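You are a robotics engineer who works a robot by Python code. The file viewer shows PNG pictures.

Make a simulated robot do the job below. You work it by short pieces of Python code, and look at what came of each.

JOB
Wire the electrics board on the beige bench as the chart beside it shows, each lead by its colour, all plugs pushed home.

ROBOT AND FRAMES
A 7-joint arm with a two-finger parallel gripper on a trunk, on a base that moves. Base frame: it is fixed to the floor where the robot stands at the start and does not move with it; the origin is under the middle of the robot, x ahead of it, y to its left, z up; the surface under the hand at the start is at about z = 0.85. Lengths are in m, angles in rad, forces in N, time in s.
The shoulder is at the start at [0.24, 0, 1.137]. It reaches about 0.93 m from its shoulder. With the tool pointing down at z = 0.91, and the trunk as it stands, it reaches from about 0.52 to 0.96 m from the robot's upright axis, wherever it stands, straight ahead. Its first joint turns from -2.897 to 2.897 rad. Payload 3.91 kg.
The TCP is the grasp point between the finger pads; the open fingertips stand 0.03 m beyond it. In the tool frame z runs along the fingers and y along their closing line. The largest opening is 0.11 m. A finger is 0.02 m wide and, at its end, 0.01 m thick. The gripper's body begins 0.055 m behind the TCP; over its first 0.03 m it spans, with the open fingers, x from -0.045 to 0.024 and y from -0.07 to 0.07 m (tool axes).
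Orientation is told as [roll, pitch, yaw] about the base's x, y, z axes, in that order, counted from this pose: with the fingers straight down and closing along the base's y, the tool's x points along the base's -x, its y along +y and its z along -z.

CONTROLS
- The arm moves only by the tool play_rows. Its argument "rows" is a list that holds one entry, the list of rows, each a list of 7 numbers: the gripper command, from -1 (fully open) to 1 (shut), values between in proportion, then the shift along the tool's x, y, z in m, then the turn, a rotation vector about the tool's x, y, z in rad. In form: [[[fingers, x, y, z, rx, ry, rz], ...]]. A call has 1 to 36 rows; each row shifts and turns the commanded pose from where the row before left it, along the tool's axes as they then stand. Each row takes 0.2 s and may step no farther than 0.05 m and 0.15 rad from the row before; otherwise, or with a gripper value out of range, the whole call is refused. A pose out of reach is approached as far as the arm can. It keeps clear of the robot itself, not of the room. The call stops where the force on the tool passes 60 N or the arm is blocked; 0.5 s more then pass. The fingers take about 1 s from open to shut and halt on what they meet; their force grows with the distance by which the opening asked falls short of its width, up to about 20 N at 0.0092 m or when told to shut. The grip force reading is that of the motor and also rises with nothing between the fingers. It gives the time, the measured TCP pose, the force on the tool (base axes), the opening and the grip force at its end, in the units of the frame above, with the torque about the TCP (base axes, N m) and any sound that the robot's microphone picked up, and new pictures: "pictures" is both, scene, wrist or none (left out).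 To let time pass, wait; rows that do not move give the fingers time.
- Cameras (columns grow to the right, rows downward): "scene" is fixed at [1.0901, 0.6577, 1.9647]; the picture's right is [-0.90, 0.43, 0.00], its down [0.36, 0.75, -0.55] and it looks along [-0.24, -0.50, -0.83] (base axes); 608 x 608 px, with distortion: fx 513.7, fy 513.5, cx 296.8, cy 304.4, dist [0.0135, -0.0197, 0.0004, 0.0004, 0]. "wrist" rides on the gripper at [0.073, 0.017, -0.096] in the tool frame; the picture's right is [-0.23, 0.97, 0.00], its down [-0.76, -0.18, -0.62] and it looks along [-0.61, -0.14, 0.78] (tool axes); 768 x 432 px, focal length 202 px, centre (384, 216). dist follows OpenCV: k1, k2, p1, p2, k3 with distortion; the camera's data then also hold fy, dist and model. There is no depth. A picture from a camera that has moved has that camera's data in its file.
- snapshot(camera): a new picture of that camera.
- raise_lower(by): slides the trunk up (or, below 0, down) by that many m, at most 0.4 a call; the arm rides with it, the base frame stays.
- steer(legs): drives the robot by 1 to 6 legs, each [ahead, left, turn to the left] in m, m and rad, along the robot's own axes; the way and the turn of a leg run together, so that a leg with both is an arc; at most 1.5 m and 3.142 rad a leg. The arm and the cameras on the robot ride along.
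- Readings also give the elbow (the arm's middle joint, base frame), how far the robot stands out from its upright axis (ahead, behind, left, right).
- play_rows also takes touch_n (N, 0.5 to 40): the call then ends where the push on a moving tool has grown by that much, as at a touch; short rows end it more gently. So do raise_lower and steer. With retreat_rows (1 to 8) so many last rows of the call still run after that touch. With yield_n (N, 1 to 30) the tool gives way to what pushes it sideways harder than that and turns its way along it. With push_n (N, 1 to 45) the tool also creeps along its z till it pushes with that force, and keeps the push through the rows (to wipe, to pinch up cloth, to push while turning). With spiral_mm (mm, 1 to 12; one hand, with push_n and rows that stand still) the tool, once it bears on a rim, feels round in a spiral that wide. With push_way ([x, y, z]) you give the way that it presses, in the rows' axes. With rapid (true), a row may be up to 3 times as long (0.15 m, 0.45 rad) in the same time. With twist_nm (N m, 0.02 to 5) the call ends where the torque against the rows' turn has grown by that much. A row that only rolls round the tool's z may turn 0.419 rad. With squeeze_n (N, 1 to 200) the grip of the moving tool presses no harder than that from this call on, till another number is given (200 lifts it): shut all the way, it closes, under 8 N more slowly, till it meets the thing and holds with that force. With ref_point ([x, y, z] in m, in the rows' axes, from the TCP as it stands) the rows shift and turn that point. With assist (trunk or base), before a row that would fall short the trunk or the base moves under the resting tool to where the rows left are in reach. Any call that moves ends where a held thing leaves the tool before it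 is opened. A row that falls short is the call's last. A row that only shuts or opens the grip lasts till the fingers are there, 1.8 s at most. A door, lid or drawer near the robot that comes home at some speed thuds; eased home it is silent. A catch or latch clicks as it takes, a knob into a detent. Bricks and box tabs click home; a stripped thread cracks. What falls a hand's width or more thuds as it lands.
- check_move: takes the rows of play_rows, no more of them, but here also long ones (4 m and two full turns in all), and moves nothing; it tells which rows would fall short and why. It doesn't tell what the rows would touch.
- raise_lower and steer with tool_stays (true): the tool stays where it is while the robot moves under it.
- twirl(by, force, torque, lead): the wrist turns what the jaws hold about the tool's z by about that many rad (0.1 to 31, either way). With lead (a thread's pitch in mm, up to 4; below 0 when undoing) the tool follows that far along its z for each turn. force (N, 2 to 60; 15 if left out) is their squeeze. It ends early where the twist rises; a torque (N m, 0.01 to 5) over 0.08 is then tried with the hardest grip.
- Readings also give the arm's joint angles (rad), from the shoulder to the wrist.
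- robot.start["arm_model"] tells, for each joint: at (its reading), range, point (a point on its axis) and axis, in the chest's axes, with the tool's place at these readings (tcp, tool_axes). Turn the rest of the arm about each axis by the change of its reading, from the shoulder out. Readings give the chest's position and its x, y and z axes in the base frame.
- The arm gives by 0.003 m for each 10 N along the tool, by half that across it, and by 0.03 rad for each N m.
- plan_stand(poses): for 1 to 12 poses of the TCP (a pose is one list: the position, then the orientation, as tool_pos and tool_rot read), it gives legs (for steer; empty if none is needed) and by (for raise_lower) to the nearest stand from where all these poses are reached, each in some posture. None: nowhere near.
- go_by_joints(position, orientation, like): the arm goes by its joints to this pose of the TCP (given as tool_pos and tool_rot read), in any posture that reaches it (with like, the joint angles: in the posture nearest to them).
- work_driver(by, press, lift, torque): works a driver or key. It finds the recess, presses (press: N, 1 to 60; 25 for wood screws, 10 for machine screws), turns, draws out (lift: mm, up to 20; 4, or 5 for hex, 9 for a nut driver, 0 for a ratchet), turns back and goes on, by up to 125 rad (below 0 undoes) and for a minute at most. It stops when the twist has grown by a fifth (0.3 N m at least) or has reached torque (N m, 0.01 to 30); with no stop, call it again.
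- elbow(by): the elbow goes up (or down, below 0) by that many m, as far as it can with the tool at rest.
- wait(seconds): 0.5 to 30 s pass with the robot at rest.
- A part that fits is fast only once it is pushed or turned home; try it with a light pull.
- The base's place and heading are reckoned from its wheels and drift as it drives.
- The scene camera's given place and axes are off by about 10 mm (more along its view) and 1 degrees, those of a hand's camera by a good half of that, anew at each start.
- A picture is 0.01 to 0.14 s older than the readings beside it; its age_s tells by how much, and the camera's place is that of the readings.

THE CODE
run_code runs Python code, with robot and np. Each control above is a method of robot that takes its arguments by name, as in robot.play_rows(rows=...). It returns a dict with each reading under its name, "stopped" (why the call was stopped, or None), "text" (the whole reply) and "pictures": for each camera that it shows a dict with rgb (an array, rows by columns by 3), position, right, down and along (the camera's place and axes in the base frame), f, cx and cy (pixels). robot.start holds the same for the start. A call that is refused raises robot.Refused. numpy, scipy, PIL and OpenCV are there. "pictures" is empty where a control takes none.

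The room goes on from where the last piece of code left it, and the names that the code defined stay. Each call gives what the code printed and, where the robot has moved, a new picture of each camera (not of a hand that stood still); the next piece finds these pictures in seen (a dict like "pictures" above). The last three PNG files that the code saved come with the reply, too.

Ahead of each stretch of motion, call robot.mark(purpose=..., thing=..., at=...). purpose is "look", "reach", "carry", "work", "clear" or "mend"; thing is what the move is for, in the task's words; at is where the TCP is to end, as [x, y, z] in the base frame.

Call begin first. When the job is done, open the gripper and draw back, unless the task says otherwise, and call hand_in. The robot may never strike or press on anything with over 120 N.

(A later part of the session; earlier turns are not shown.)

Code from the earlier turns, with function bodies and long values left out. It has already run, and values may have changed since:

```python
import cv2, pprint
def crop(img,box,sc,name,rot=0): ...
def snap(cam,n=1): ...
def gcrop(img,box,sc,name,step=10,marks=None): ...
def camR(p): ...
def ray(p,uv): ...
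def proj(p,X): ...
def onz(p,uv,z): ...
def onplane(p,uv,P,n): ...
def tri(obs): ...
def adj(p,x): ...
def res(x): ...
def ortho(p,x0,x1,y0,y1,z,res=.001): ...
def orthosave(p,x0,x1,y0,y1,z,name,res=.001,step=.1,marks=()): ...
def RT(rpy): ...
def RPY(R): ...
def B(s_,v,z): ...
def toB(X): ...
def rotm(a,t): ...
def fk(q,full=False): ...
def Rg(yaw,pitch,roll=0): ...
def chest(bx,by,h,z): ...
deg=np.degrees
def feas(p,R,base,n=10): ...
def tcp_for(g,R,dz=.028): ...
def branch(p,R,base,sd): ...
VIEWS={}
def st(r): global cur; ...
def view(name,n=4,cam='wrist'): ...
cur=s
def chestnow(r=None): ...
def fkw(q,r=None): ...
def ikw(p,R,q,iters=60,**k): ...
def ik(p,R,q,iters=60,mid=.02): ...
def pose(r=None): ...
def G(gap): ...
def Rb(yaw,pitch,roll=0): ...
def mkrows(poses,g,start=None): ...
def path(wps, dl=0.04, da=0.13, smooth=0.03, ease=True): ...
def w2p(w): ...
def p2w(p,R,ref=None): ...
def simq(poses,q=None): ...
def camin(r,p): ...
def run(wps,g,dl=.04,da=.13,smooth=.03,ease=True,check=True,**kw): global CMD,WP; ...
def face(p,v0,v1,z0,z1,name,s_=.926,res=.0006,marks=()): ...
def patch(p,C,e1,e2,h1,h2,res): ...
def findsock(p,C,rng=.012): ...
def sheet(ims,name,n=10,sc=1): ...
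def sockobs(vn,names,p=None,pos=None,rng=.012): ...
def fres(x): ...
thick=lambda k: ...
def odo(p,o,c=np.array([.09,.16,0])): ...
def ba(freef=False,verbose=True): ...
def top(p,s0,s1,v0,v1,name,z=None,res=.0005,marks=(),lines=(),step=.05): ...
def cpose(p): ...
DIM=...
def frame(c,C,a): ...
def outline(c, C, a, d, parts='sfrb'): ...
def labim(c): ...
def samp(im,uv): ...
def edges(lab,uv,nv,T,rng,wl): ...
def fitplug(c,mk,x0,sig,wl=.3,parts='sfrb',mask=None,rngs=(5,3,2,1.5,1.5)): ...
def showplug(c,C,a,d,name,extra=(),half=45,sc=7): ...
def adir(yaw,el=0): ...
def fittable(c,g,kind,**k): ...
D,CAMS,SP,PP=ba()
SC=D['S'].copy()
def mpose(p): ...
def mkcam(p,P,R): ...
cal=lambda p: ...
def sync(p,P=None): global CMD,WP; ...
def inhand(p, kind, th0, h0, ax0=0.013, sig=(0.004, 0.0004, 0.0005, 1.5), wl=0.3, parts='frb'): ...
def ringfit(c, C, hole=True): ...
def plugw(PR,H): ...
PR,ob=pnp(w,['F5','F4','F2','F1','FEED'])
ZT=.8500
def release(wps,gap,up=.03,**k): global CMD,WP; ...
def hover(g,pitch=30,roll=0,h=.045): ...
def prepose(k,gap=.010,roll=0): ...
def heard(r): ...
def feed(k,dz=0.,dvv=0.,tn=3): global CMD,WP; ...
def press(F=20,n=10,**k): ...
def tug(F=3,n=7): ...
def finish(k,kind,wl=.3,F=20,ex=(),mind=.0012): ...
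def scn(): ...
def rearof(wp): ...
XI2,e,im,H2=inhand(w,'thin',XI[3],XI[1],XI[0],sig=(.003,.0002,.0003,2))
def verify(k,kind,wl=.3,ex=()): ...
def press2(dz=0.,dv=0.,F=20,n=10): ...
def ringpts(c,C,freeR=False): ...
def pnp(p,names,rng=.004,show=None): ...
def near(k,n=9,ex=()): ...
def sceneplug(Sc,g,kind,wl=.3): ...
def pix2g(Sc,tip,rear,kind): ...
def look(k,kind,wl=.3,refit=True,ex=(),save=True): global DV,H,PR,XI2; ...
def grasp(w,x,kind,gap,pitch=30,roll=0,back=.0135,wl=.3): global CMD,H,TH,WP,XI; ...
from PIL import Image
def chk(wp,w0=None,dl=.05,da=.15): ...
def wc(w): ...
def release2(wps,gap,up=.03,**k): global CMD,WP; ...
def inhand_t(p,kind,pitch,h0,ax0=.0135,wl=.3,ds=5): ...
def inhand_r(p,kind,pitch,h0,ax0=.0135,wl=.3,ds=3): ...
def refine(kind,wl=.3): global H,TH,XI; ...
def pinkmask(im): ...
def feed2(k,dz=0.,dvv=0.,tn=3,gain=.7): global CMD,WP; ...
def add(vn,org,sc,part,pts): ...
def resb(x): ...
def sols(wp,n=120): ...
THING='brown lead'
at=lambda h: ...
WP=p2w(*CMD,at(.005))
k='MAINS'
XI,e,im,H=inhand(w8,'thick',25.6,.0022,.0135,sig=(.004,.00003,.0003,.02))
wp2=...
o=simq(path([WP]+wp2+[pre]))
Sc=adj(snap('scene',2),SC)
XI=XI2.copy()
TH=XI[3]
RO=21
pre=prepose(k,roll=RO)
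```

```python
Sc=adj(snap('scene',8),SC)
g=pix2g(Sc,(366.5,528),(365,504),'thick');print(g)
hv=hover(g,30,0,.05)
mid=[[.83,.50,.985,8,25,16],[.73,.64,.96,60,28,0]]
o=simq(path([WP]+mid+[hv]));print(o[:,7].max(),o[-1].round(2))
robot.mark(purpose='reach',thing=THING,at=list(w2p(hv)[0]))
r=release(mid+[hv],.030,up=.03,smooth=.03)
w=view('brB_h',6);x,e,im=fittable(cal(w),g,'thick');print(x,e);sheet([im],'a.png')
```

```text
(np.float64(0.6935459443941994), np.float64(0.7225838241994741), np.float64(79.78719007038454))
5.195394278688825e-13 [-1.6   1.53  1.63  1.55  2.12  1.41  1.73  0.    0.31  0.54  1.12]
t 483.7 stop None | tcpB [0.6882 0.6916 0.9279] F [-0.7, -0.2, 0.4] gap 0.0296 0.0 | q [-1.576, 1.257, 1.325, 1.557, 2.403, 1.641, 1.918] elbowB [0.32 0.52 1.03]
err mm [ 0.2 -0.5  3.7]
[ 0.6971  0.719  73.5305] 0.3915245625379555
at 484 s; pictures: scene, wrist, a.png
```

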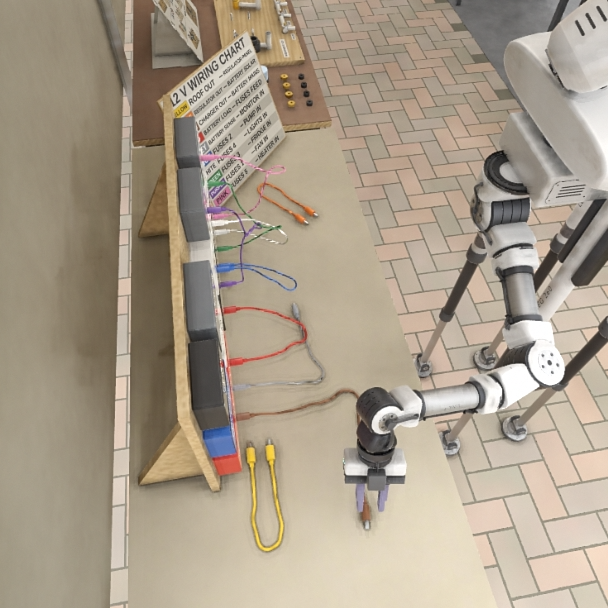

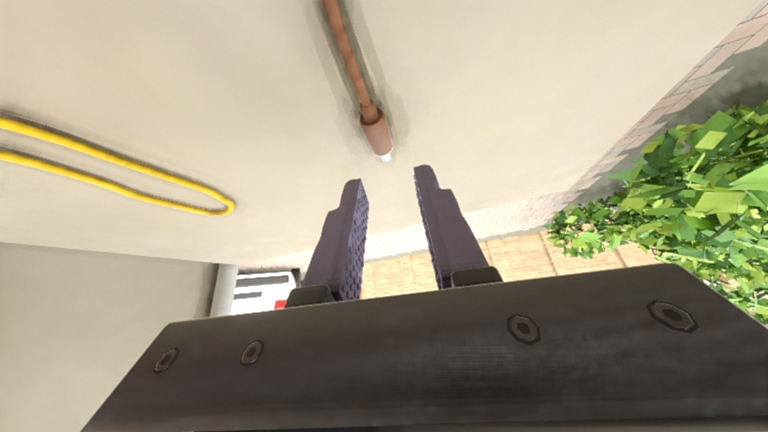

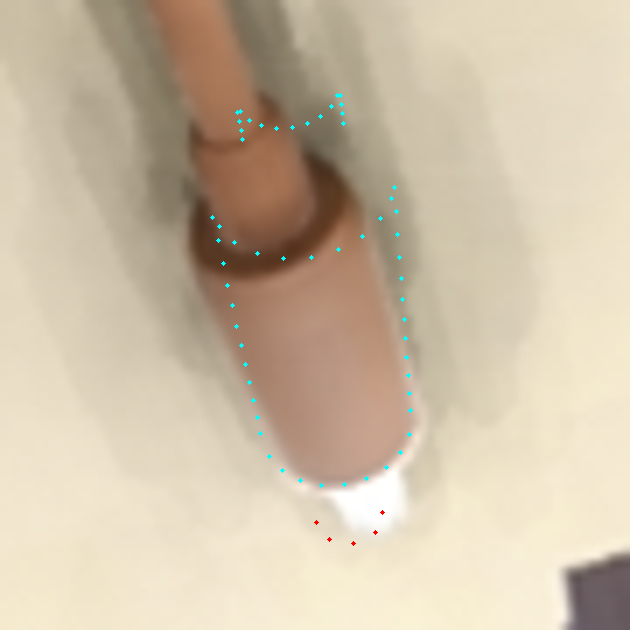

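```python
c=cal(w);a=toB(onz(c,(382.5,148),ZT+.0082));b=toB(onz(c,(371,117.5),ZT+.0082));g=(a[0],a[1],deg(np.arctan2(*(a-b)[1::-1])));print(g)
x,e,im=fittable(c,g,'thick',rngs=(3,2,1.5,1.5));print(x,e);sheet([im],'a.png')
```

```text
(np.float64(0.6965544635537231), np.float64(0.7217344045727675), np.float64(82.40874888680149))
[ 0.6966  0.7199 81.7549] 0.32747862995858423
at 484 s; pictures: a.png
```

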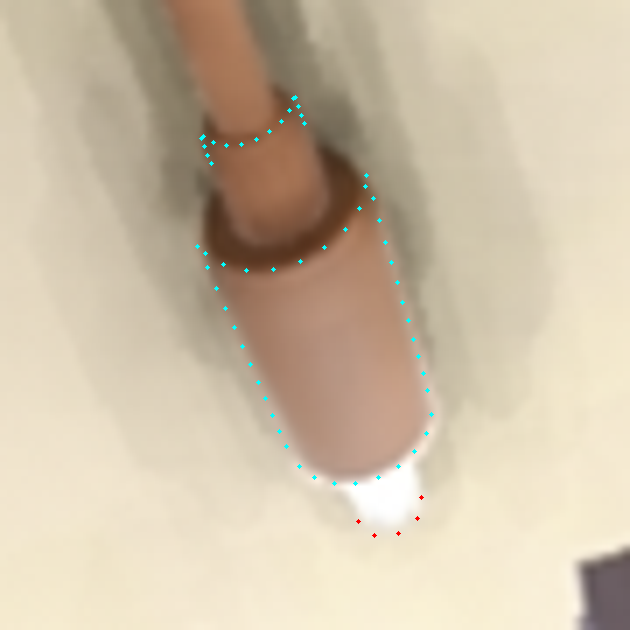

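```python
w=grasp(w,x,'thick',.030,pitch=31,back=.014)
refine('thick')
k='CHARGER';RO=5;pre=prepose(k,roll=RO);print(pre)
wp=[[.69,.68,ZT+.09,78,31,0],[.665,.55,1.13,52,33,0],[.69,.42,1.235,16,34,2],[.78,.38,1.21,3,TH,RO],[.858,pre[1],pre[2]+.002,0,TH,RO]]
o=simq(path([WP]+wp+[pre]));print(o[:,7].max(),o[:,6].max(),o[:,3].max());chk(wp)
```

```text
t 487.3 stop stopped in row 15: the force on the tool changed by as much as was asked; the commanded pose now lies on the row's line, as far along as the tool got | tcpB [0.6912 0.6923 0.8807] F [0.6, -0.2, 0.5] gap 0.0296 0.0 | q [-1.573, 1.208, 1.395, 1.529, 2.47, 1.578, 1.862] elbowB [0.32 0.52 1.02]
tip height 0.0067 expected 0.0066
t 488.1 stop None | tcpB [0.6913 0.6923 0.8807] F [-0.7, -0.5, -0.4] gap 0.0158 19.9 | q [-1.573, 1.208, 1.395, 1.529, 2.47, 1.578, 1.862] elbowB [0.32 0.52 1.02]
inhand [ 0.0142  0.0017 -0.0001 31.0368] 0.31 WP [ 0.6934  0.7066  0.856  81.562  31.0802  0.2602]
rest-fit [ 0.0142  0.0017 -0.0001 30.9662] 0.33
XI [ 0.0142  0.0017 -0.0002 30.9865] TH 31.017728948857428
[np.float64(0.8897021911354487), np.float64(0.3753407109789972), np.float64(1.162253978319298), 0, np.float64(31.017728948857428), 5]
4.0057341689819407e-13 2.7155344694186265 2.038168608278278
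16 every row is in reach
at 488 s; pictures: scene, wrist, a.png
```

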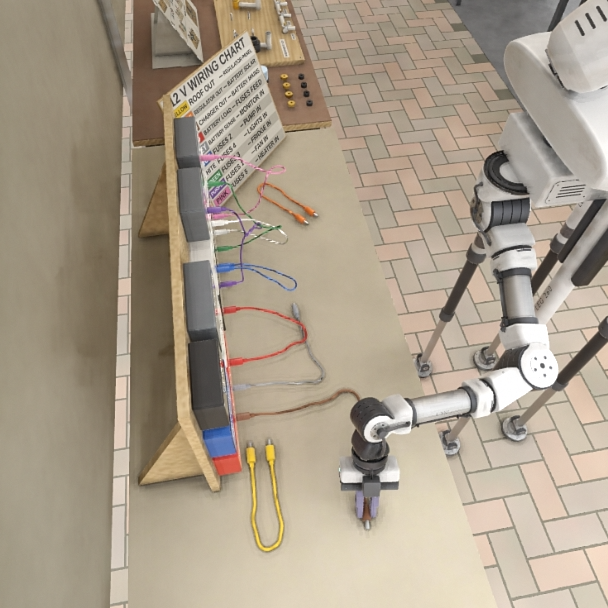

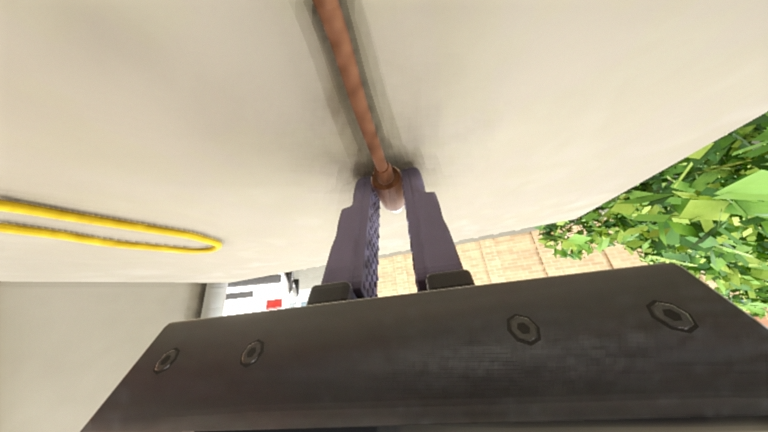

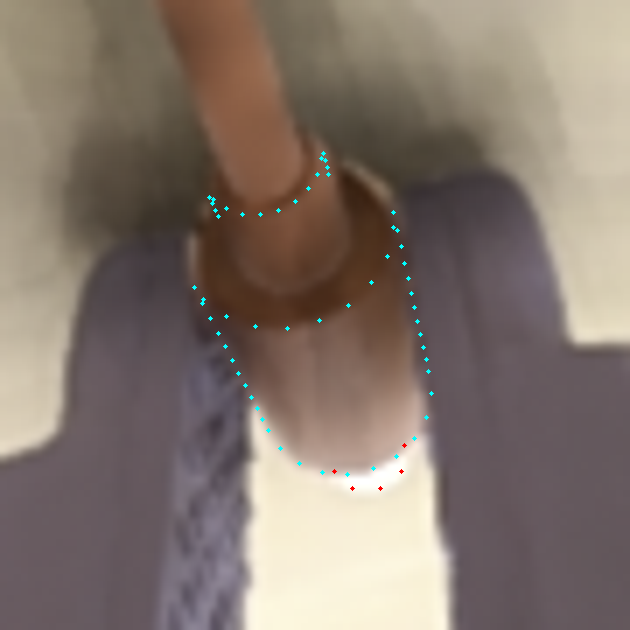

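```python
robot.mark(purpose='carry',thing=THING,at=list(w2p(pre)[0]))
r=run(wp,1,dl=.032,da=.13,smooth=.025)
w=look(k,'thick',ex=('SENSE',));XI0=XI.copy()
```

```text
t 492.9 stop None | tcpB [0.8427 0.375  1.1878] F [0.0, 0.0, 0.3] gap 0.0158 20.1 | q [-1.23, 1.766, 1.157, 1.672, 1.653, 1.51, 2.681] elbowB [0.43 0.5  1.22]
err mm [-0.8  1.8 -0.4] mrad [-2. -6.  5.]
pnp d mm [ 0.7  0.6 -0.1] mrad [-0.3  1.1 -0.6] {'CHARGER': (46, 0.2), 'MONITOR': (42, 0.3), 'ROOF': (72, 0.1), 'REGOUT': (68, 0.1), 'PANEL': (72, 0.1), 'PUMP': (23, 0.3), 'FAN': (48, 0.1), 'MAINS': (46, 0.3)}
inhand change [ 0.   0.  -0.5 -1.1] 0.56 | tip-socket mm [-41.1   1.9   3. ] shoulder [-57.1   1.8   2.7] axis [0.9997 0.0033 0.0227]
at 493 s; pictures: scene, wrist, a.png
```

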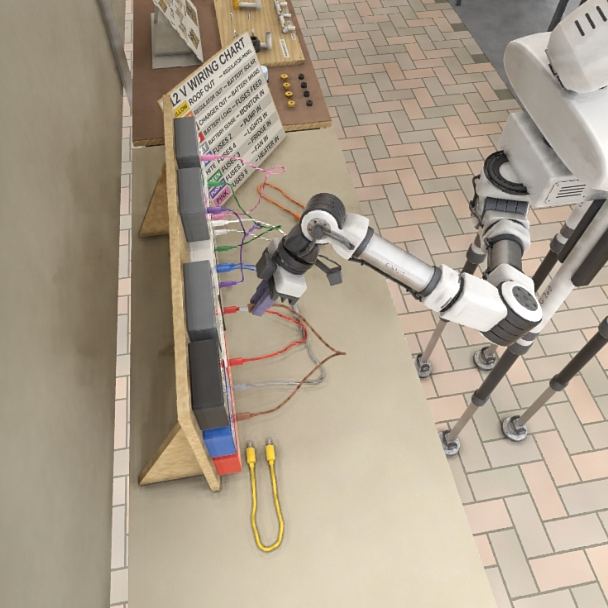

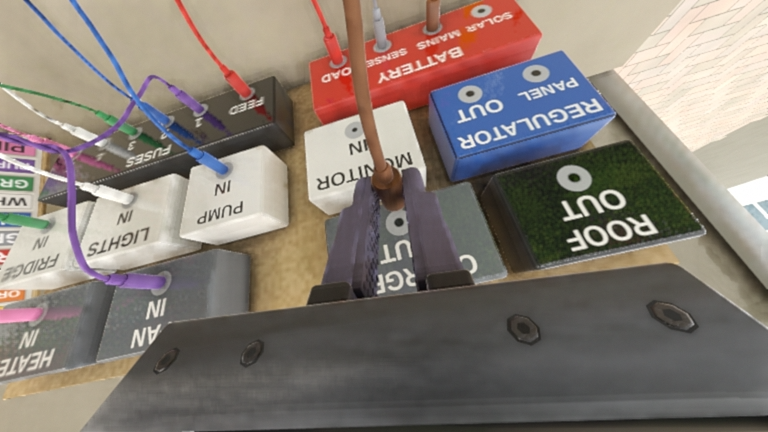

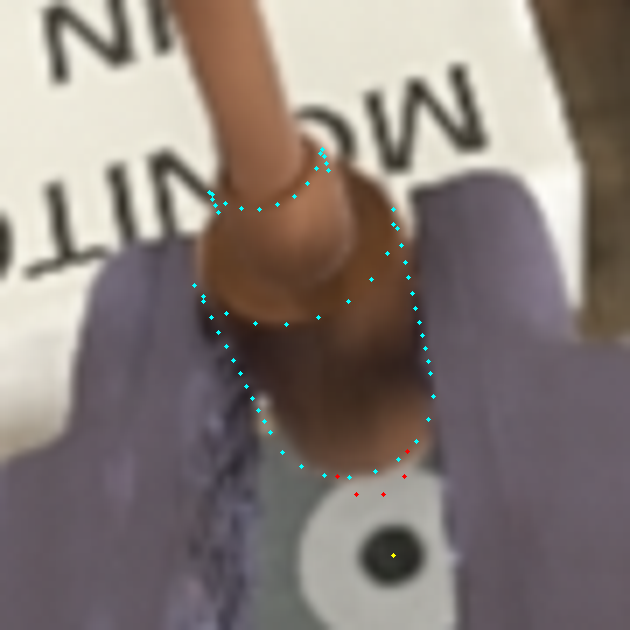

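```python
def look(k,kind,wl=.3,refit=True,ex=(),save=True):
    global PR,H,XI2,DV
    w=view('i%d'%len(VIEWS));PR,ob=pnp(w,near(k,ex=ex))
    XI2,e,im,H2=inhand(w,kind,XI[3],XI[1],XI[0],sig=(.003,.00003,.0008,2),wl=wl,parts='sfrb' if kind=='thick' else 'frb')
    if refit:H=H2
    C,a,T=plugw(PR,H);DV=toB(T-SP[k]);c=mkcam(w,*PR)
    print('inhand change',((XI2-XI)*[1000,1000,1000,1]).round(1),round(e,2),'| tip-socket mm',(DV*1000).round(1),'shoulder',(toB(C-SP[k])*1000).round(1),'axis',toB(a))
    if save:sheet([showplug(c,C,a,H[2],None,extra=[proj(c,SP[k])])],'a.png')
    sync(w,PR);return w
w=look(k,'thick',ex=('SENSE',));TH=XI2[3]+.3;pre=prepose(k,roll=RO)
r=run([pre],1,dl=.012,da=.03,smooth=0,touch_n=5)
w=look(k,'thick',ex=('SENSE',))
```

```text
pnp d mm [ 0.7  0.6 -0.1] mrad [-0.3  1.  -0.4] {'CHARGER': (46, 0.2), 'MONITOR': (41, 0.3), 'ROOF': (72, 0.1), 'REGOUT': (68, 0.1), 'PANEL': (72, 0.1), 'PUMP': (25, 0.4), 'LOAD': (15, 0.1), 'FAN': (48, 0.1), 'MAINS': (46, 0.2)}
inhand change [ 0.1  0.  -0.5 -1.4] 0.5 | tip-socket mm [-40.9   1.9   3.2] shoulder [-56.9   1.8   2.8] axis [0.9996 0.003  0.0278]
t 494.7 stop None | tcpB [0.8743 0.3706 1.1881] F [-0.5, -0.3, -0.1] gap 0.0158 20.2 | q [-1.145, 1.785, 1.194, 1.553, 1.656, 1.508, 2.723] elbowB [0.46 0.48 1.23]
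err mm [-1.4 -3.1  1.8] mrad [ 1. -2. -1.]
pnp d mm [-0.8  1.2  0.1] mrad [ 0.2  2.4 -1.4] {'CHARGER': (26, 0.3), 'MONITOR': (33, 0.4), 'ROOF': (72, 0.1), 'REGOUT': (71, 0.2), 'PANEL': (72, 0.1), 'PUMP': (18, 0.3), 'FAN': (48, 0.1)}
inhand change [-0.1 -0.  -0.1 -1.3] 0.4 | tip-socket mm [-11.8  -1.6   0.9] shoulder [-27.8  -1.5   0.9] axis [ 1.     -0.0038  0.0032]
at 495 s; pictures: scene, wrist, a.png
```

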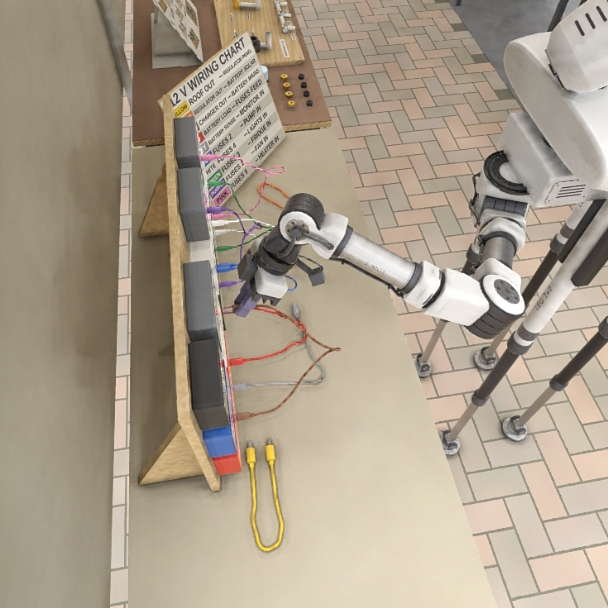

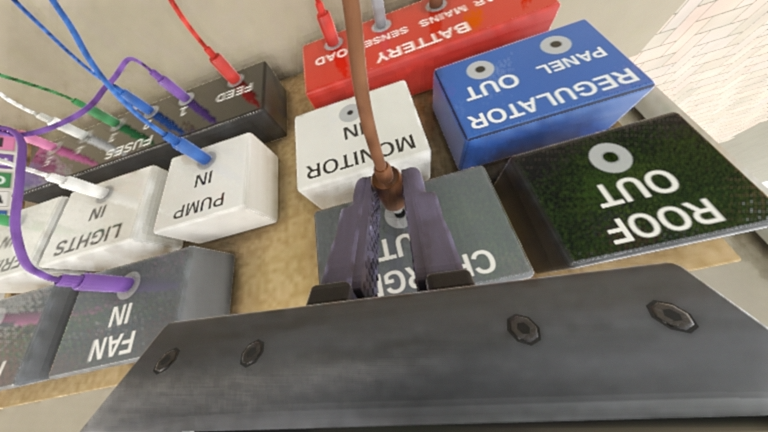

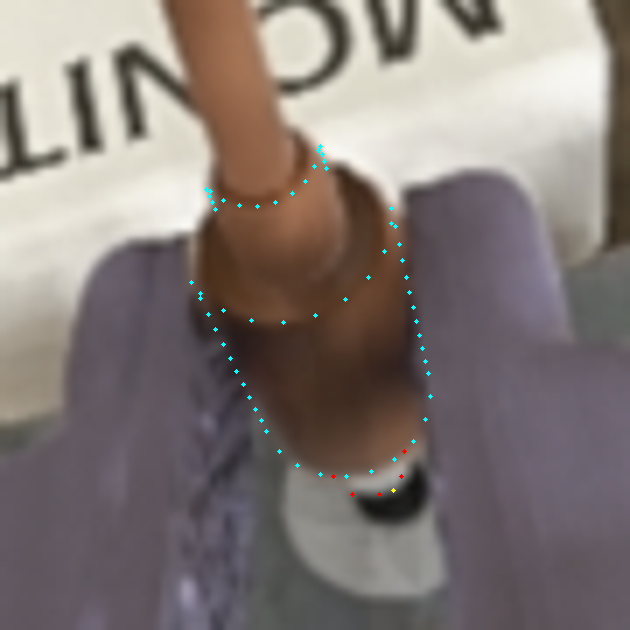

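```python
r=feed2(k,dz=-.0002,dvv=.0004)
ok=finish(k,'thick',mind=.002,ex=('SENSE',))
```

```text
t 498.1 stop stopped in row 14: the force on the tool changed by as much as was asked; the commanded pose now lies on the row's line, as far along as the tool got | tcpB [0.8902 0.3713 1.1864] F [-0.2, -0.7, -0.5] gap 0.0158 20.4 | q [-1.107, 1.787, 1.21, 1.489, 1.662, 1.497, 2.752] elbowB [0.47 0.48 1.23]
pnp d mm [-0.7  1.1  0.2] mrad [-0.   1.6 -1. ] {'CHARGER': (21, 0.5), 'MONITOR': (37, 0.4), 'ROOF': (72, 0.1), 'REGOUT': (72, 0.2), 'PANEL': (72, 0.1), 'PUMP': (20, 0.3), 'LOAD': (14, 0.2), 'FAN': (49, 0.1)}
inhand change [-0.1 -0.  -0.1 -1.1] 0.37 | tip-socket mm [ 4.2 -0.6 -0.2] shoulder [-11.8  -0.5  -0.2] axis [ 1.     -0.0071 -0.0007]
t 500.2 stop None | tcpB [0.9024 0.3717 1.187 ] F [-17.1, 0.1, -2.5] gap 0.0157 20.3 | q [-1.063, 1.794, 1.225, 1.421, 1.66, 1.501, 2.775] elbowB [0.49 0.47 1.23]
  press: F [-16.5  -4.5  -2.5] heard snap []
pnp d mm [0.2 0.3 0.4] mrad [ 0.2 -1.6  0.1] {'MONITOR': (45, 0.3), 'ROOF': (72, 0.2), 'REGOUT': (67, 0.2), 'PANEL': (55, 0.2), 'PUMP': (33, 0.4), 'LOAD': (23, 0.1), 'FAN': (48, 0.2)}
inhand change [-0.2 -0.  -0.  -1.1] 0.38 | tip-socket mm [15.8 -0.5 -0.2] shoulder [-0.2 -0.5  0. ] axis [ 0.9999 -0.0024 -0.014 ]
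t 501.8 stop None | tcpB [0.9021 0.3718 1.1879] F [2.9, -2.8, 0.1] gap 0.0157 19.9 | q [-1.077, 1.792, 1.222, 1.445, 1.669, 1.487, 2.763] elbowB [0.48 0.47 1.23]
  pull: F [ 3.5 -1.9  0.1] heard None
pnp d mm [-0.8  1.  -1.3] mrad [-0.3 -0.3 -0.3] {'MONITOR': (39, 0.3), 'ROOF': (72, 0.1), 'REGOUT': (72, 0.2), 'PUMP': (18, 0.2), 'FAN': (47, 0.1)}
inhand change [-0.2 -0.   0.  -1.4] 0.39 | tip-socket mm [15.7 -0.6 -0.1] shoulder [-0.3 -0.5 -0.2] axis [ 1.     -0.0031  0.0078]
CHARGER HOLDS
at 502 s; pictures: scene, wrist, a.png
```

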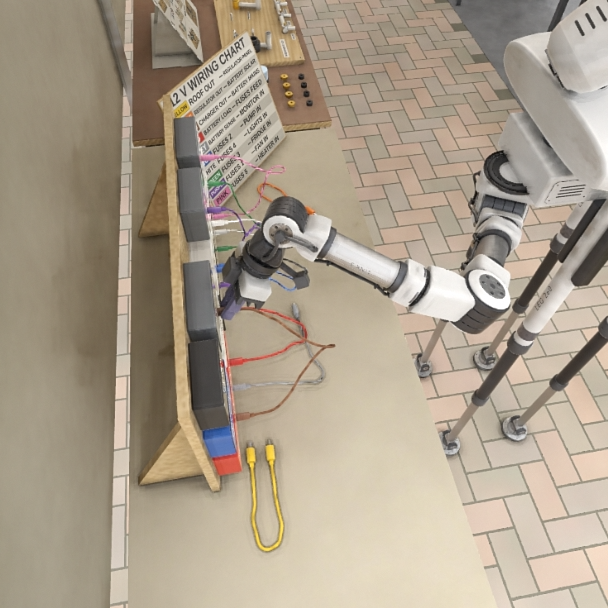

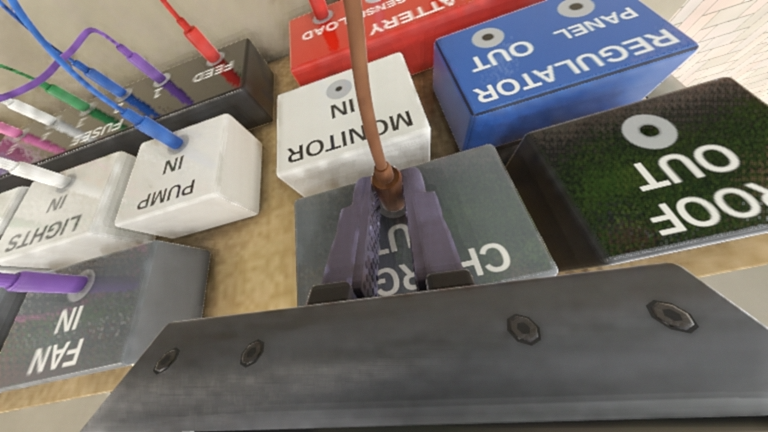

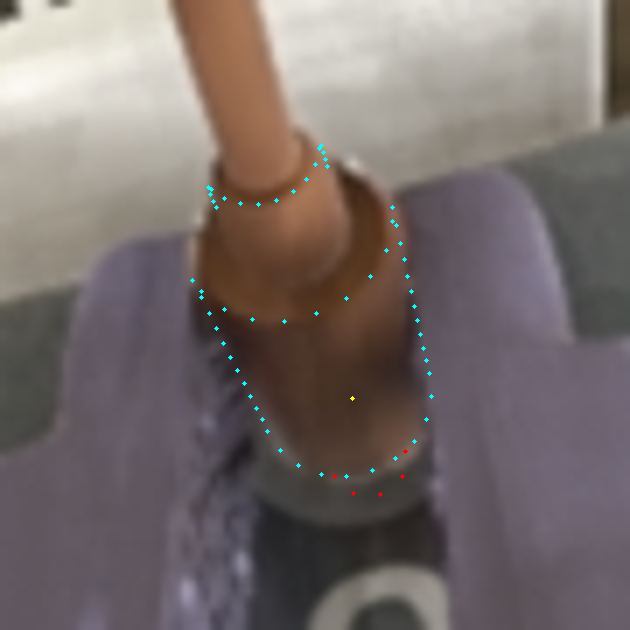

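```python
def sh(wp,dv,ds=0):return [[w_[0]-ds,w_[1]-dv]+list(w_[2:]) for w_ in wp]
qs=np.array(cur['joint angles'])
gB=(.7524,.1776,-84.2)
for dv in(.33,.38,.43):
    st0=[.70,.2,1.15,0,30,0];qq=simq(path([WP,st0]))[-1,:7]
    def t(wp):
        o=simq(path([st0]+sh(wp,dv)),qq);return 'q7 %.2f q4 %.2f q6 %.2f e%.0f ez %.2f'%(o[-1,6],o[-1,3],o[-1,5],o[:,7].max(),o[-1,10])
    print(dv,'gyB r0',t([[.7,.25,1.0,-60,25,0],hover(gB,27,0,.008)]),'| r10',t([[.7,.25,1.0,-60,25,0],hover(gB,27,10,.008)]))
    print('  MON',t([[.75,.33,1.05,0,28,25],[.916,.35,1.039,0,28,25]]),'| SOLAR',t([[.78,.56,.95,0,28,0],[.916,.545,.909,0,28,-5]]),'| REG',t([[.916,.485,1.039,0,28,-15]]),'| ROOF',t([[.916,.53,1.164,0,28,0]]))
    print('  yellow',t([[.7,.7,1.05,120,20,0],[.8,.65,1.0,250,22,0],[.866,.57,.858,270,28,8]]))
```

```text
0.33 gyB r0 q7 3.00 q4 1.89 q6 0.79 e98 ez 1.18 | r10 q7 3.00 q4 1.92 q6 0.42 e5 ez 1.28
  MON q7 2.10 q4 1.47 q6 1.63 e0 ez 1.25 | SOLAR q7 2.29 q4 1.73 q6 1.15 e0 ez 1.12 | REG q7 2.25 q4 1.70 q6 1.26 e0 ez 1.16 | ROOF q7 2.41 q4 1.53 q6 1.52 e0 ez 1.25
  yellow q7 -1.83 q4 1.48 q6 1.07 e0 ez 1.13
0.38 gyB r0 q7 3.00 q4 1.79 q6 0.88 e77 ez 1.15 | r10 q7 3.00 q4 1.82 q6 0.54 e1 ez 1.25
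  MON q7 2.09 q4 1.36 q6 1.65 e0 ez 1.25 | SOLAR q7 2.18 q4 1.74 q6 1.16 e0 ez 1.13 | REG q7 2.15 q4 1.70 q6 1.26 e0 ez 1.17 | ROOF q7 2.32 q4 1.53 q6 1.53 e0 ez 1.26
  yellow q7 -1.94 q4 1.53 q6 1.01 e0 ez 1.14
0.43 gyB r0 q7 3.00 q4 1.67 q6 0.74 e56 ez 1.19 | r10 q7 3.00 q4 1.71 q6 0.71 e0 ez 1.20
  MON q7 2.09 q4 1.22 q6 1.66 e0 ez 1.24 | SOLAR q7 2.08 q4 1.73 q6 1.17 e0 ez 1.14 | REG q7 2.06 q4 1.68 q6 1.26 e0 ez 1.18 | ROOF q7 2.25 q4 1.50 q6 1.54 e0 ez 1.26
  yellow q7 -2.06 q4 1.57 q6 0.97 e0 ez 1.14
at 502 s; pictures: none, as the robot has not moved
```

```python
for dv in(.48,.53,.58):
    def t(wp):
        o=simq(path([st0]+sh(wp,dv)),qq);return 'q7 %.2f q4 %.2f q6 %.2f e%.0f ez %.2f'%(o[-1,6],o[-1,3],o[-1,5],o[:,7].max(),o[-1,10])
    print(dv)
    for yw,pit,ro in((-84,27,0),(-84,27,6),(-76,27,0),(-76,27,5),(-76,23,0)):print('   gyB',yw,pit,ro,t([[.7,.3,1.0,-55,25,0],hover((gB[0],gB[1],yw),pit,ro,.008)]))
    print('  MON',t([[.75,.33,1.05,0,28,25],[.916,.35,1.039,0,28,25]]),'| SOLAR',t([[.78,.56,.95,0,28,0],[.916,.545,.909,0,28,-5]]),'| REG',t([[.916,.485,1.039,0,28,-15]]),'| ROOF',t([[.916,.53,1.164,0,28,0]]))
    print('  yellow',t([[.72,.8,1.05,120,20,0],[.8,.65,1.0,250,22,0],[.866,.57,.858,270,28,8]]),'| 2nd',t([[.72,.8,1.0,60,25,0],[.70,.76,.858,85,30,0]]))
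```

```text
0.48
   gyB -84 27 0 q7 3.00 q4 1.53 q6 0.76 e90 ez 1.18
   gyB -84 27 6 q7 3.00 q4 1.57 q6 0.86 e38 ez 1.15
   gyB -76 27 0 q7 2.99 q4 1.52 q6 1.02 e0 ez 1.10
   gyB -76 27 5 q7 2.91 q4 1.56 q6 1.00 e0 ez 1.11
   gyB -76 23 0 q7 3.00 q4 1.47 q6 1.06 e0 ez 1.11
  MON q7 2.12 q4 1.04 q6 1.67 e0 ez 1.23 | SOLAR q7 1.99 q4 1.70 q6 1.19 e0 ez 1.14 | REG q7 1.99 q4 1.64 q6 1.27 e0 ez 1.18 | ROOF q7 2.19 q4 1.46 q6 1.55 e0 ez 1.27
  yellow q7 -2.16 q4 1.59 q6 0.92 e0 ez 1.14 | 2nd q7 0.49 q4 2.13 q6 1.70 e0 ez 1.18
0.53
   gyB -84 27 0 q7 3.00 q4 1.40 q6 0.79 e96 ez 1.17
   gyB -84 27 6 q7 3.00 q4 1.43 q6 0.64 e37 ez 1.21
   gyB -76 27 0 q7 3.00 q4 1.36 q6 1.00 e0 ez 1.10
   gyB -76 27 5 q7 2.93 q4 1.41 q6 1.00 e0 ez 1.11
   gyB -76 23 0 q7 3.00 q4 1.31 q6 0.99 e5 ez 1.13
  MON q7 2.19 q4 0.80 q6 1.67 e0 ez 1.22 | SOLAR q7 1.92 q4 1.65 q6 1.20 e0 ez 1.15 | REG q7 1.92 q4 1.59 q6 1.27 e0 ez 1.19 | ROOF q7 2.14 q4 1.40 q6 1.57 e0 ez 1.27
  yellow q7 -2.26 q4 1.59 q6 0.88 e0 ez 1.15 | 2nd q7 0.38 q4 2.12 q6 1.71 e0 ez 1.18
0.58
   gyB -84 27 0 q7 3.00 q4 1.24 q6 0.81 e106 ez 1.16
   gyB -84 27 6 q7 3.00 q4 1.26 q6 0.75 e68 ez 1.18
   gyB -76 27 0 q7 3.00 q4 1.19 q6 0.87 e12 ez 1.14
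   gyB -76 27 5 q7 2.98 q4 1.22 q6 1.00 e0 ez 1.11
   gyB -76 23 0 q7 3.00 q4 1.14 q6 0.95 e34 ez 1.14
  MON q7 2.44 q4 0.20 q6 1.61 e1 ez 1.18 | SOLAR q7 1.86 q4 1.59 q6 1.22 e0 ez 1.15 | REG q7 1.88 q4 1.51 q6 1.28 e0 ez 1.19 | ROOF q7 2.10 q4 1.31 q6 1.58 e0 ez 1.27
  yellow q7 -2.36 q4 1.56 q6 0.85 e0 ez 1.15 | 2nd q7 0.29 q4 2.08 q6 1.71 e0 ez 1.19
at 502 s; pictures: none, as the robot has not moved
```

```python
for dv,ds in((.42,0),(.42,.04),(.46,0),(.46,.04)):
    def t(wp):
        o=simq(path([st0]+sh(wp,dv,ds)),qq);return 'q7 %.2f q4 %.2f q6 %.2f e%.0f ez %.2f'%(o[-1,6],o[-1,3],o[-1,5],o[:,7].max(),o[-1,10])
    print(dv,ds)
    for yw,pit,ro in((-84,27,5),(-78,27,4),(-74,27,0),(-74,27,4)):print('   gyB',yw,pit,ro,t([[.7,.3,1.0,-55,25,0],hover((gB[0],gB[1],yw),pit,ro,.008)]))
THING='orange lead'
Sc=adj(snap('scene',8),SC)
g=(.639,-.136,130);hv=hover(g,27,0,.05)
mid=[[.83,.35,1.225,0,29,4],[.66,.15,1.16,45,18,0],[.61,-.06,1.03,100,20,0]]
o=simq(path([WP]+mid+[hv]));print(o[:,7].max(),o[::3].round(2),o[-1].round(2));chk(mid+[hv])
```

```text
0.42 0
   gyB -84 27 5 q7 3.00 q4 1.71 q6 0.53 e46 ez 1.25
   gyB -78 27 4 q7 2.99 q4 1.70 q6 1.00 e0 ez 1.11
   gyB -74 27 0 q7 2.94 q4 1.68 q6 1.02 e0 ez 1.10
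   gyB -74 27 4 q7 2.88 q4 1.72 q6 1.01 e0 ez 1.11
0.42 0.04
   gyB -84 27 5 q7 3.00 q4 1.80 q6 0.96 e0 ez 1.12
   gyB -78 27 4 q7 2.86 q4 1.82 q6 1.00 e0 ez 1.12
   gyB -74 27 0 q7 2.81 q4 1.81 q6 1.01 e0 ez 1.11
   gyB -74 27 4 q7 2.75 q4 1.84 q6 1.01 e0 ez 1.12
0.46 0
   gyB -84 27 5 q7 3.00 q4 1.62 q6 0.57 e37 ez 1.24
   gyB -78 27 4 q7 2.98 q4 1.60 q6 1.00 e0 ez 1.11
   gyB -74 27 0 q7 2.93 q4 1.58 q6 1.02 e0 ez 1.10
   gyB -74 27 4 q7 2.87 q4 1.62 q6 1.01 e0 ez 1.11
0.46 0.04
   gyB -84 27 5 q7 3.00 q4 1.71 q6 0.98 e0 ez 1.11
   gyB -78 27 4 q7 2.85 q4 1.72 q6 1.00 e0 ez 1.12
   gyB -74 27 0 q7 2.80 q4 1.71 q6 1.01 e0 ez 1.11
   gyB -74 27 4 q7 2.74 q4 1.74 q6 1.01 e0 ez 1.12
5.090121751730257e-13 [[-1.1   1.81  1.2   1.49  1.64  1.51  2.74  0.    0.47  0.48  1.23]
 [-1.22  1.9   1.07  1.74  1.51  1.65  2.46  0.    0.43  0.49  1.27]
 [-1.18  2.    1.08  1.98  1.37  1.76  1.8   0.    0.44  0.46  1.3 ]
 [-1.03  2.09  1.1   2.13  1.17  1.78  1.14  0.    0.47  0.43  1.33]
 [-0.7   2.14  1.32  2.1   1.12  1.77  0.51  0.    0.54  0.35  1.34]
 [-0.36  2.07  1.52  1.98  1.08  1.76 -0.02  0.    0.6   0.26  1.31]
 [-0.09  1.92  1.74  1.73  1.09  1.73 -0.39  0.    0.63  0.18  1.26]
 [ 0.09  1.75  1.87  1.4   1.09  1.71 -0.56  0.    0.64  0.11  1.19]] [ 0.09  1.75  1.87  1.4   1.09  1.71 -0.56  0.    0.64  0.11  1.19]
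19 every row is in reach
at 502 s; pictures: scene, wrist
```

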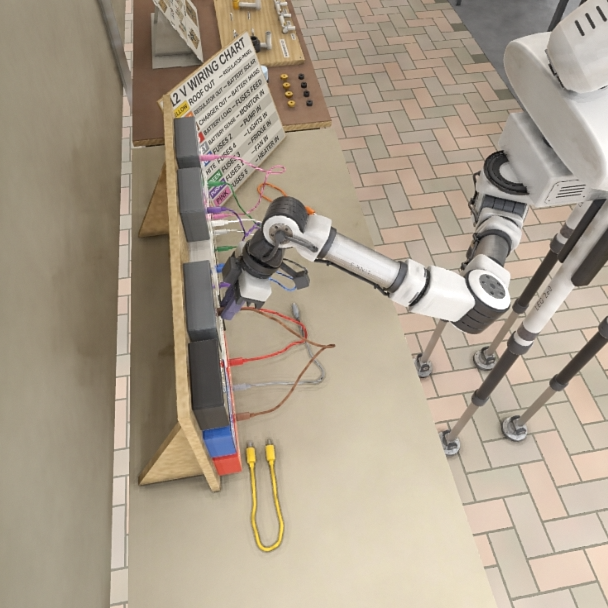

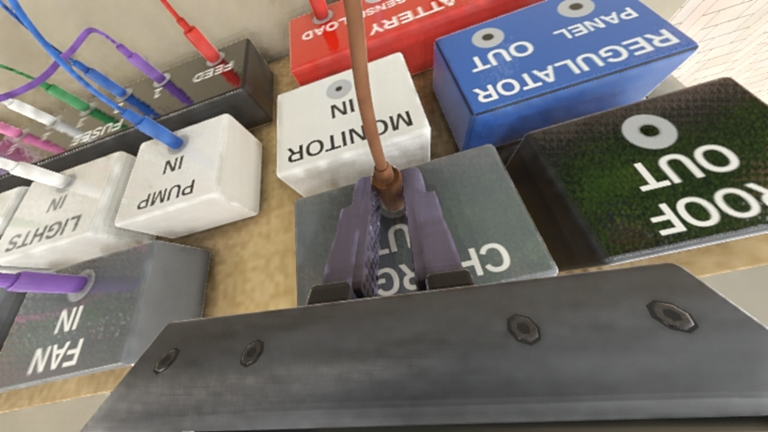

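```python
robot.mark(purpose='reach',thing=THING,at=list(w2p(hv)[0]))
r=release(mid+[hv],.030,up=.03,smooth=.03)
w=view('orA_h',6)
def fitbest(c,g,kind,wl=.3):
    best=None
    for dy in(0,-5,5):
      for da_ in(0,-.003,.003):
        p=toB(B(g[0],g[1],0)+adir(g[2])*da_);x,e,im=fittable(c,(p[0],p[1],g[2]+dy),kind,wl=wl)
        d=DIM[kind];uv,nv,T=outline(c,B(x[0],x[1],ZT+d['r']),adir(x[2]),d);sc=np.clip(edges(labim(c),uv,nv,T,.75,wl)[1],0,20).mean()
        if best is None or sc>best[0]:best=(sc,x,e,im)
    return best[1:]
x,e,im=fitbest(cal(w),g,'thick');print(x,e);sheet([im],'a.png')
Sc=adj(snap('scene',8),SC);VIEWS['sc_or']=Sc;gcrop(Sc['rgb'],(200,260,380,470),5,'b.png',10)
```

```text
t 507.1 stop None | tcpB [ 0.6555 -0.1596  0.9223] F [-0.7, 0.2, -0.6] gap 0.03 0.0 | q [0.096, 1.754, 1.88, 1.405, 1.072, 1.712, -0.557] elbowB [0.64 0.11 1.19]
err mm [-2.6 -0.9 -2.6]
[  0.6397  -0.1357 126.6414] 0.36400643777022335
at 507 s; pictures: scene, wrist, a.png, b.png
```

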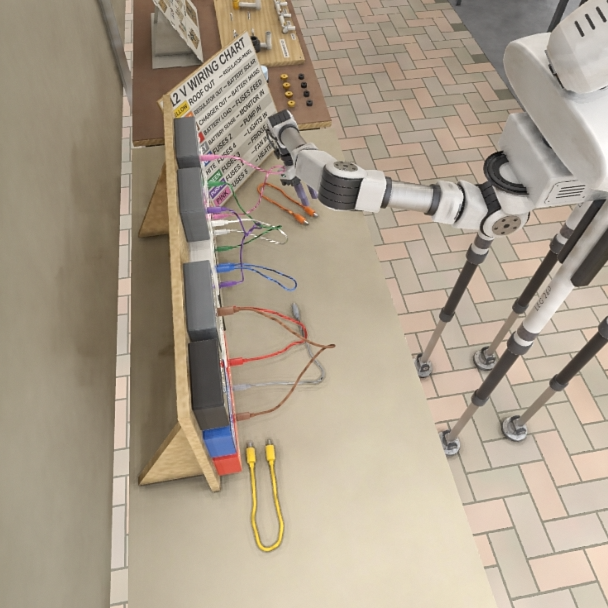

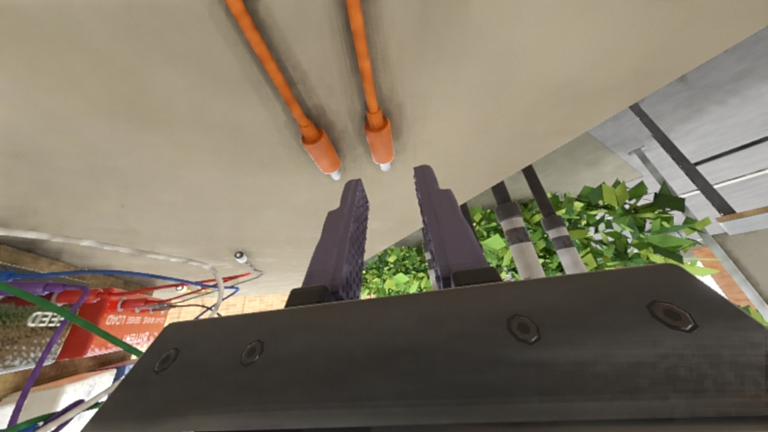

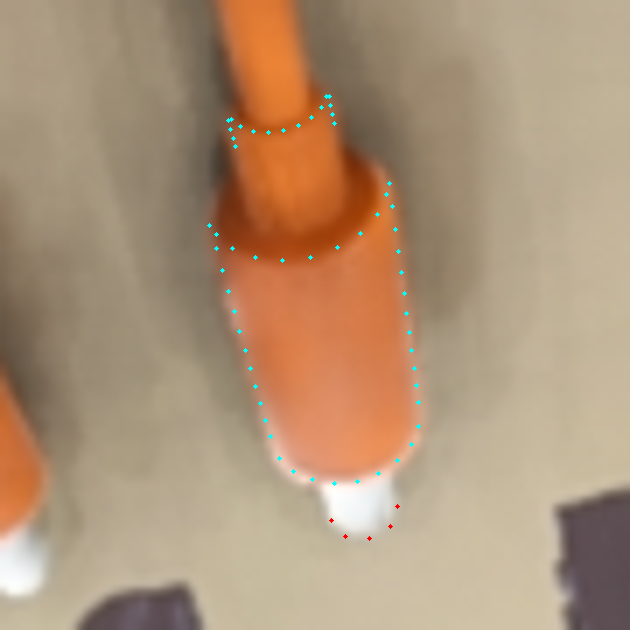

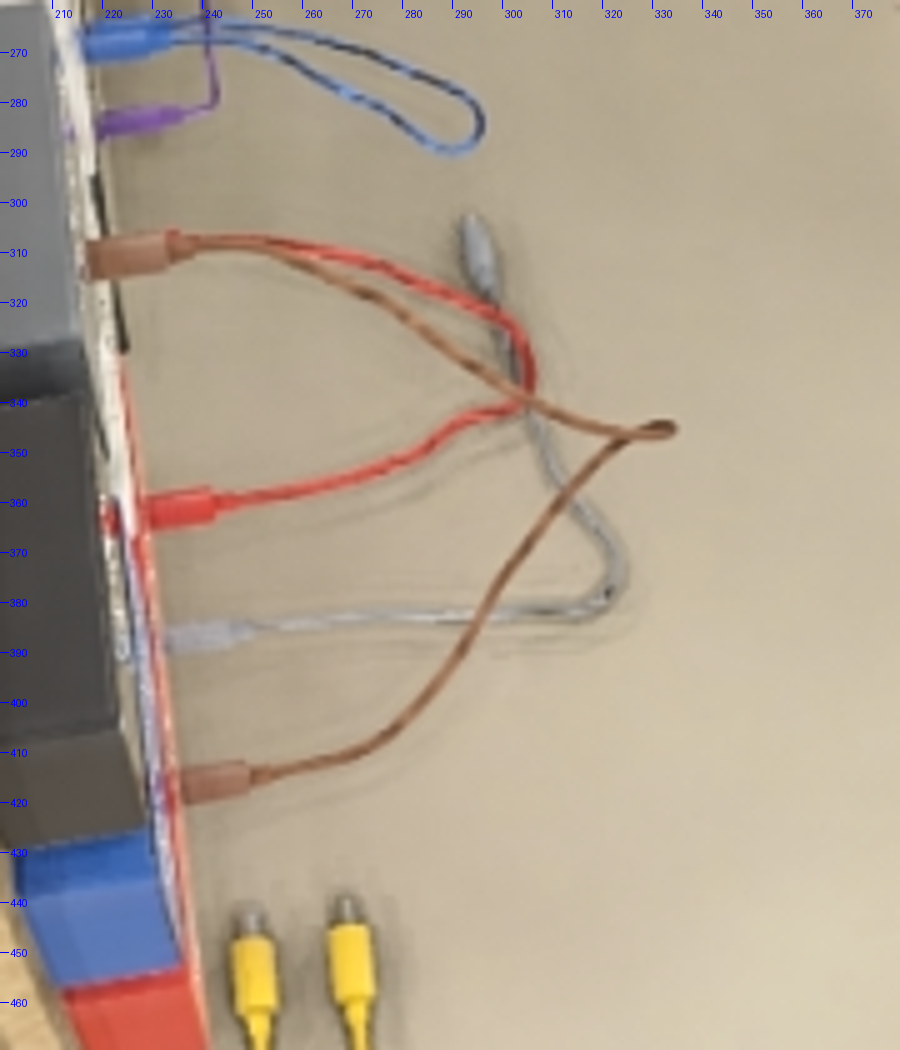

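```python
w=grasp(w,x,'thick',.030,pitch=29,back=.014)
refine('thick')
wp=[[.638,-.14,ZT+.07,120,27,0],[.615,-.12,1.05,70,26,0],[.62,-.07,1.20,15,36,0],[.63,.06,1.29,-5,46,0],[.64,.20,1.30,0,48,0]]
o=simq(path([WP]+wp));print(o[:,7].max(),o[:,1].max(),o[:,3].max(),o[:,5].max());chk(wp)
```

```text
t 511.3 stop stopped in row 18: the force on the tool changed by as much as was asked; the commanded pose now lies on the row's line, as far along as the tool got | tcpB [ 0.6568 -0.1562  0.881 ] F [0.0, 0.0, 0.2] gap 0.03 0.1 | q [0.12, 1.695, 1.927, 1.382, 1.133, 1.684, -0.496] elbowB [0.64 0.1  1.17]
tip height 0.0064 expected 0.0064
t 512.0 stop None | tcpB [ 0.6568 -0.1562  0.8809] F [0.3, 0.6, -0.2] gap 0.0159 19.5 | q [0.12, 1.695, 1.927, 1.382, 1.133, 1.684, -0.496] elbowB [0.64 0.1  1.17]
inhand [ 0.0143  0.0019 -0.0001 28.4635] 0.34 WP [  0.6491  -0.1458   0.8561 126.7063  28.442   -0.022 ]
rest-fit [ 0.014   0.0021 -0.0001 28.9214] 0.33
XI [ 0.0142  0.002  -0.0001 28.7202] TH 28.62745772059938
4.732719756372858e-13 2.14672556315586 2.2766041986667673 1.9680435807139383
21 every row is in reach
at 512 s; pictures: scene, wrist, a.png
```

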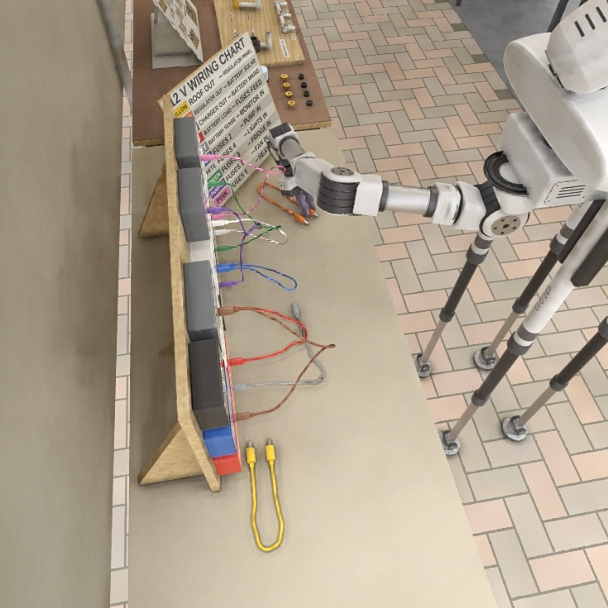

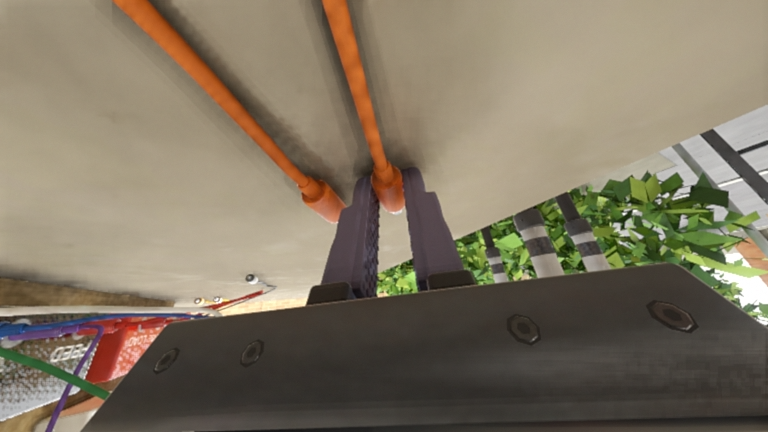

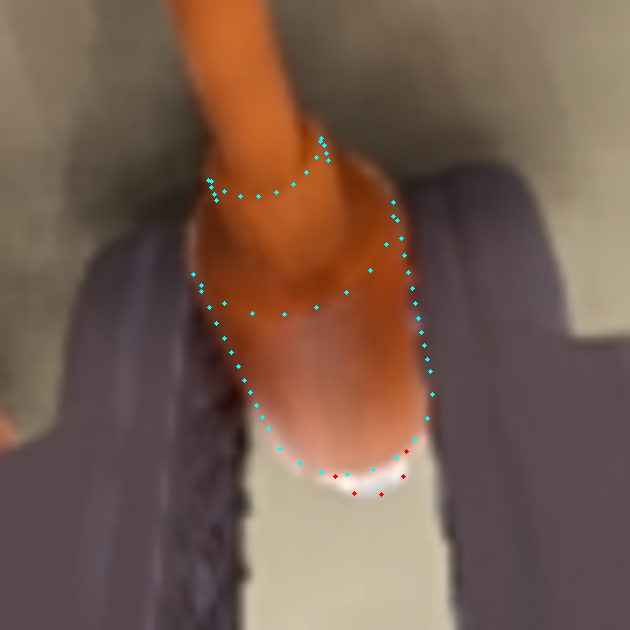

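```python
k='SOLAR';RO=-8;pre=prepose(k,roll=RO)
robot.mark(purpose='carry',thing=THING,at=list(w2p(pre)[0]))
r=run(wp,1,dl=.034,da=.13,smooth=.03)
print(cur['stands out'],cur['robot x, y, heading'])
```

```text
t 517.7 stop None | tcpB [0.6221 0.1986 1.3195] F [0.2, -0.6, -1.5] gap 0.0155 19.7 | q [-1.318, 1.871, 0.539, 2.264, 1.407, 1.737, 2.046] elbowB [0.39 0.5  1.27]
err mm [ 2.9 -1.4  0.8] mrad [ 3.  2. -5.]
[0.603, 0.34, 0.386, 0.34] [0.092, 0.1598, -0.271]
at 518 s; pictures: scene, wrist
```

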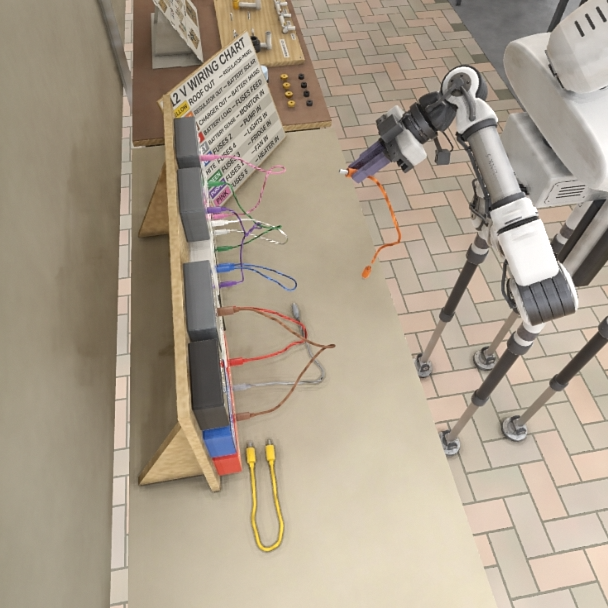

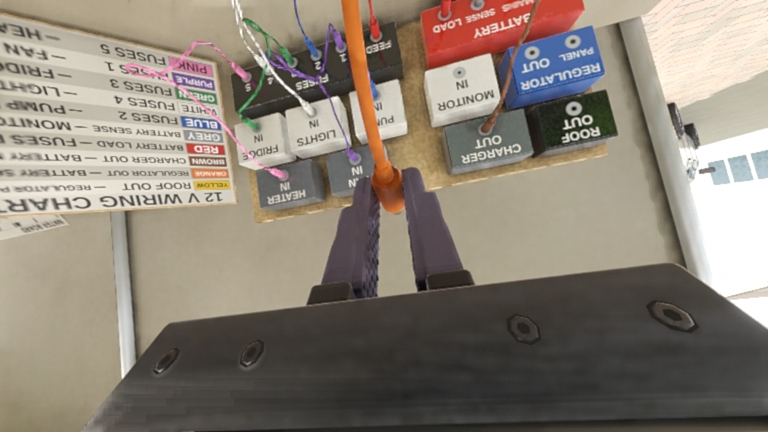

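```python
print([toB(onz(Sc,p,0.)).round(2) for p in((600,600),(500,600),(600,450))])
w_before=view('pre_drive',6)
r=st(robot.steer(legs=[[.03,.42,0.]]));print(r['robot x, y, heading'],r['text'][:600])
w=view('post_drive',6)
c=cal(w);im=Image.fromarray(w['rgb']).resize((1536,864),Image.BICUBIC);a=np.array(im)
for k_ in SP:
    u=proj(c,SP[k_]);cv2.circle(a,(int(u[0]*2+.5),int(u[1]*2+.5)),2,(255,0,255),-1)
Image.fromarray(a).save('a.png')
```

```text
[array([-0.15,  0.94,  0.  ]), array([0.17, 0.89, 0.  ]), array([-0.4 ,  0.47,  0.  ])]
t 526.3 stop None | tcpB [0.6548 0.6197 1.318 ] F [1.2, 0.2, -0.2] gap 0.0155 19.9 | q [-1.316, 1.871, 0.539, 2.264, 1.407, 1.737, 2.044] elbowB [0.42 0.92 1.27]
[0.2368, 0.5575, -0.276] t: 526.3
tool_pos: [0.7966, 0.4222, 1.318]
tool_rot: [0.007, -0.835, -0.28]
contact_force: [1.2, 0.2, -0.2]
torque: [-0.01, 0.0, -0.02]
finger_gap: 0.0155
gripper_force: 19.9
joint angles: [-1.316, 1.871, 0.539, 2.264, 1.407, 1.737, 2.044]
elbow: [0.6549, 0.7748, 1.2738]
trunk travel left (down, up): [-0.651, 0.031]
robot x, y, heading: [0.2368, 0.5575, -0.276]
stands out: [0.604, 0.34, 0.386, 0.34]
chest position: [0.3718, 0.52, 1.1357]
chest axes: [[0.9622, -0.2723, 0.0], [0.2723, 0.9622, -0.0002], [0.0, 0.0002, 1.0]]
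at 528 s; pictures: scene, wrist, a.png
```

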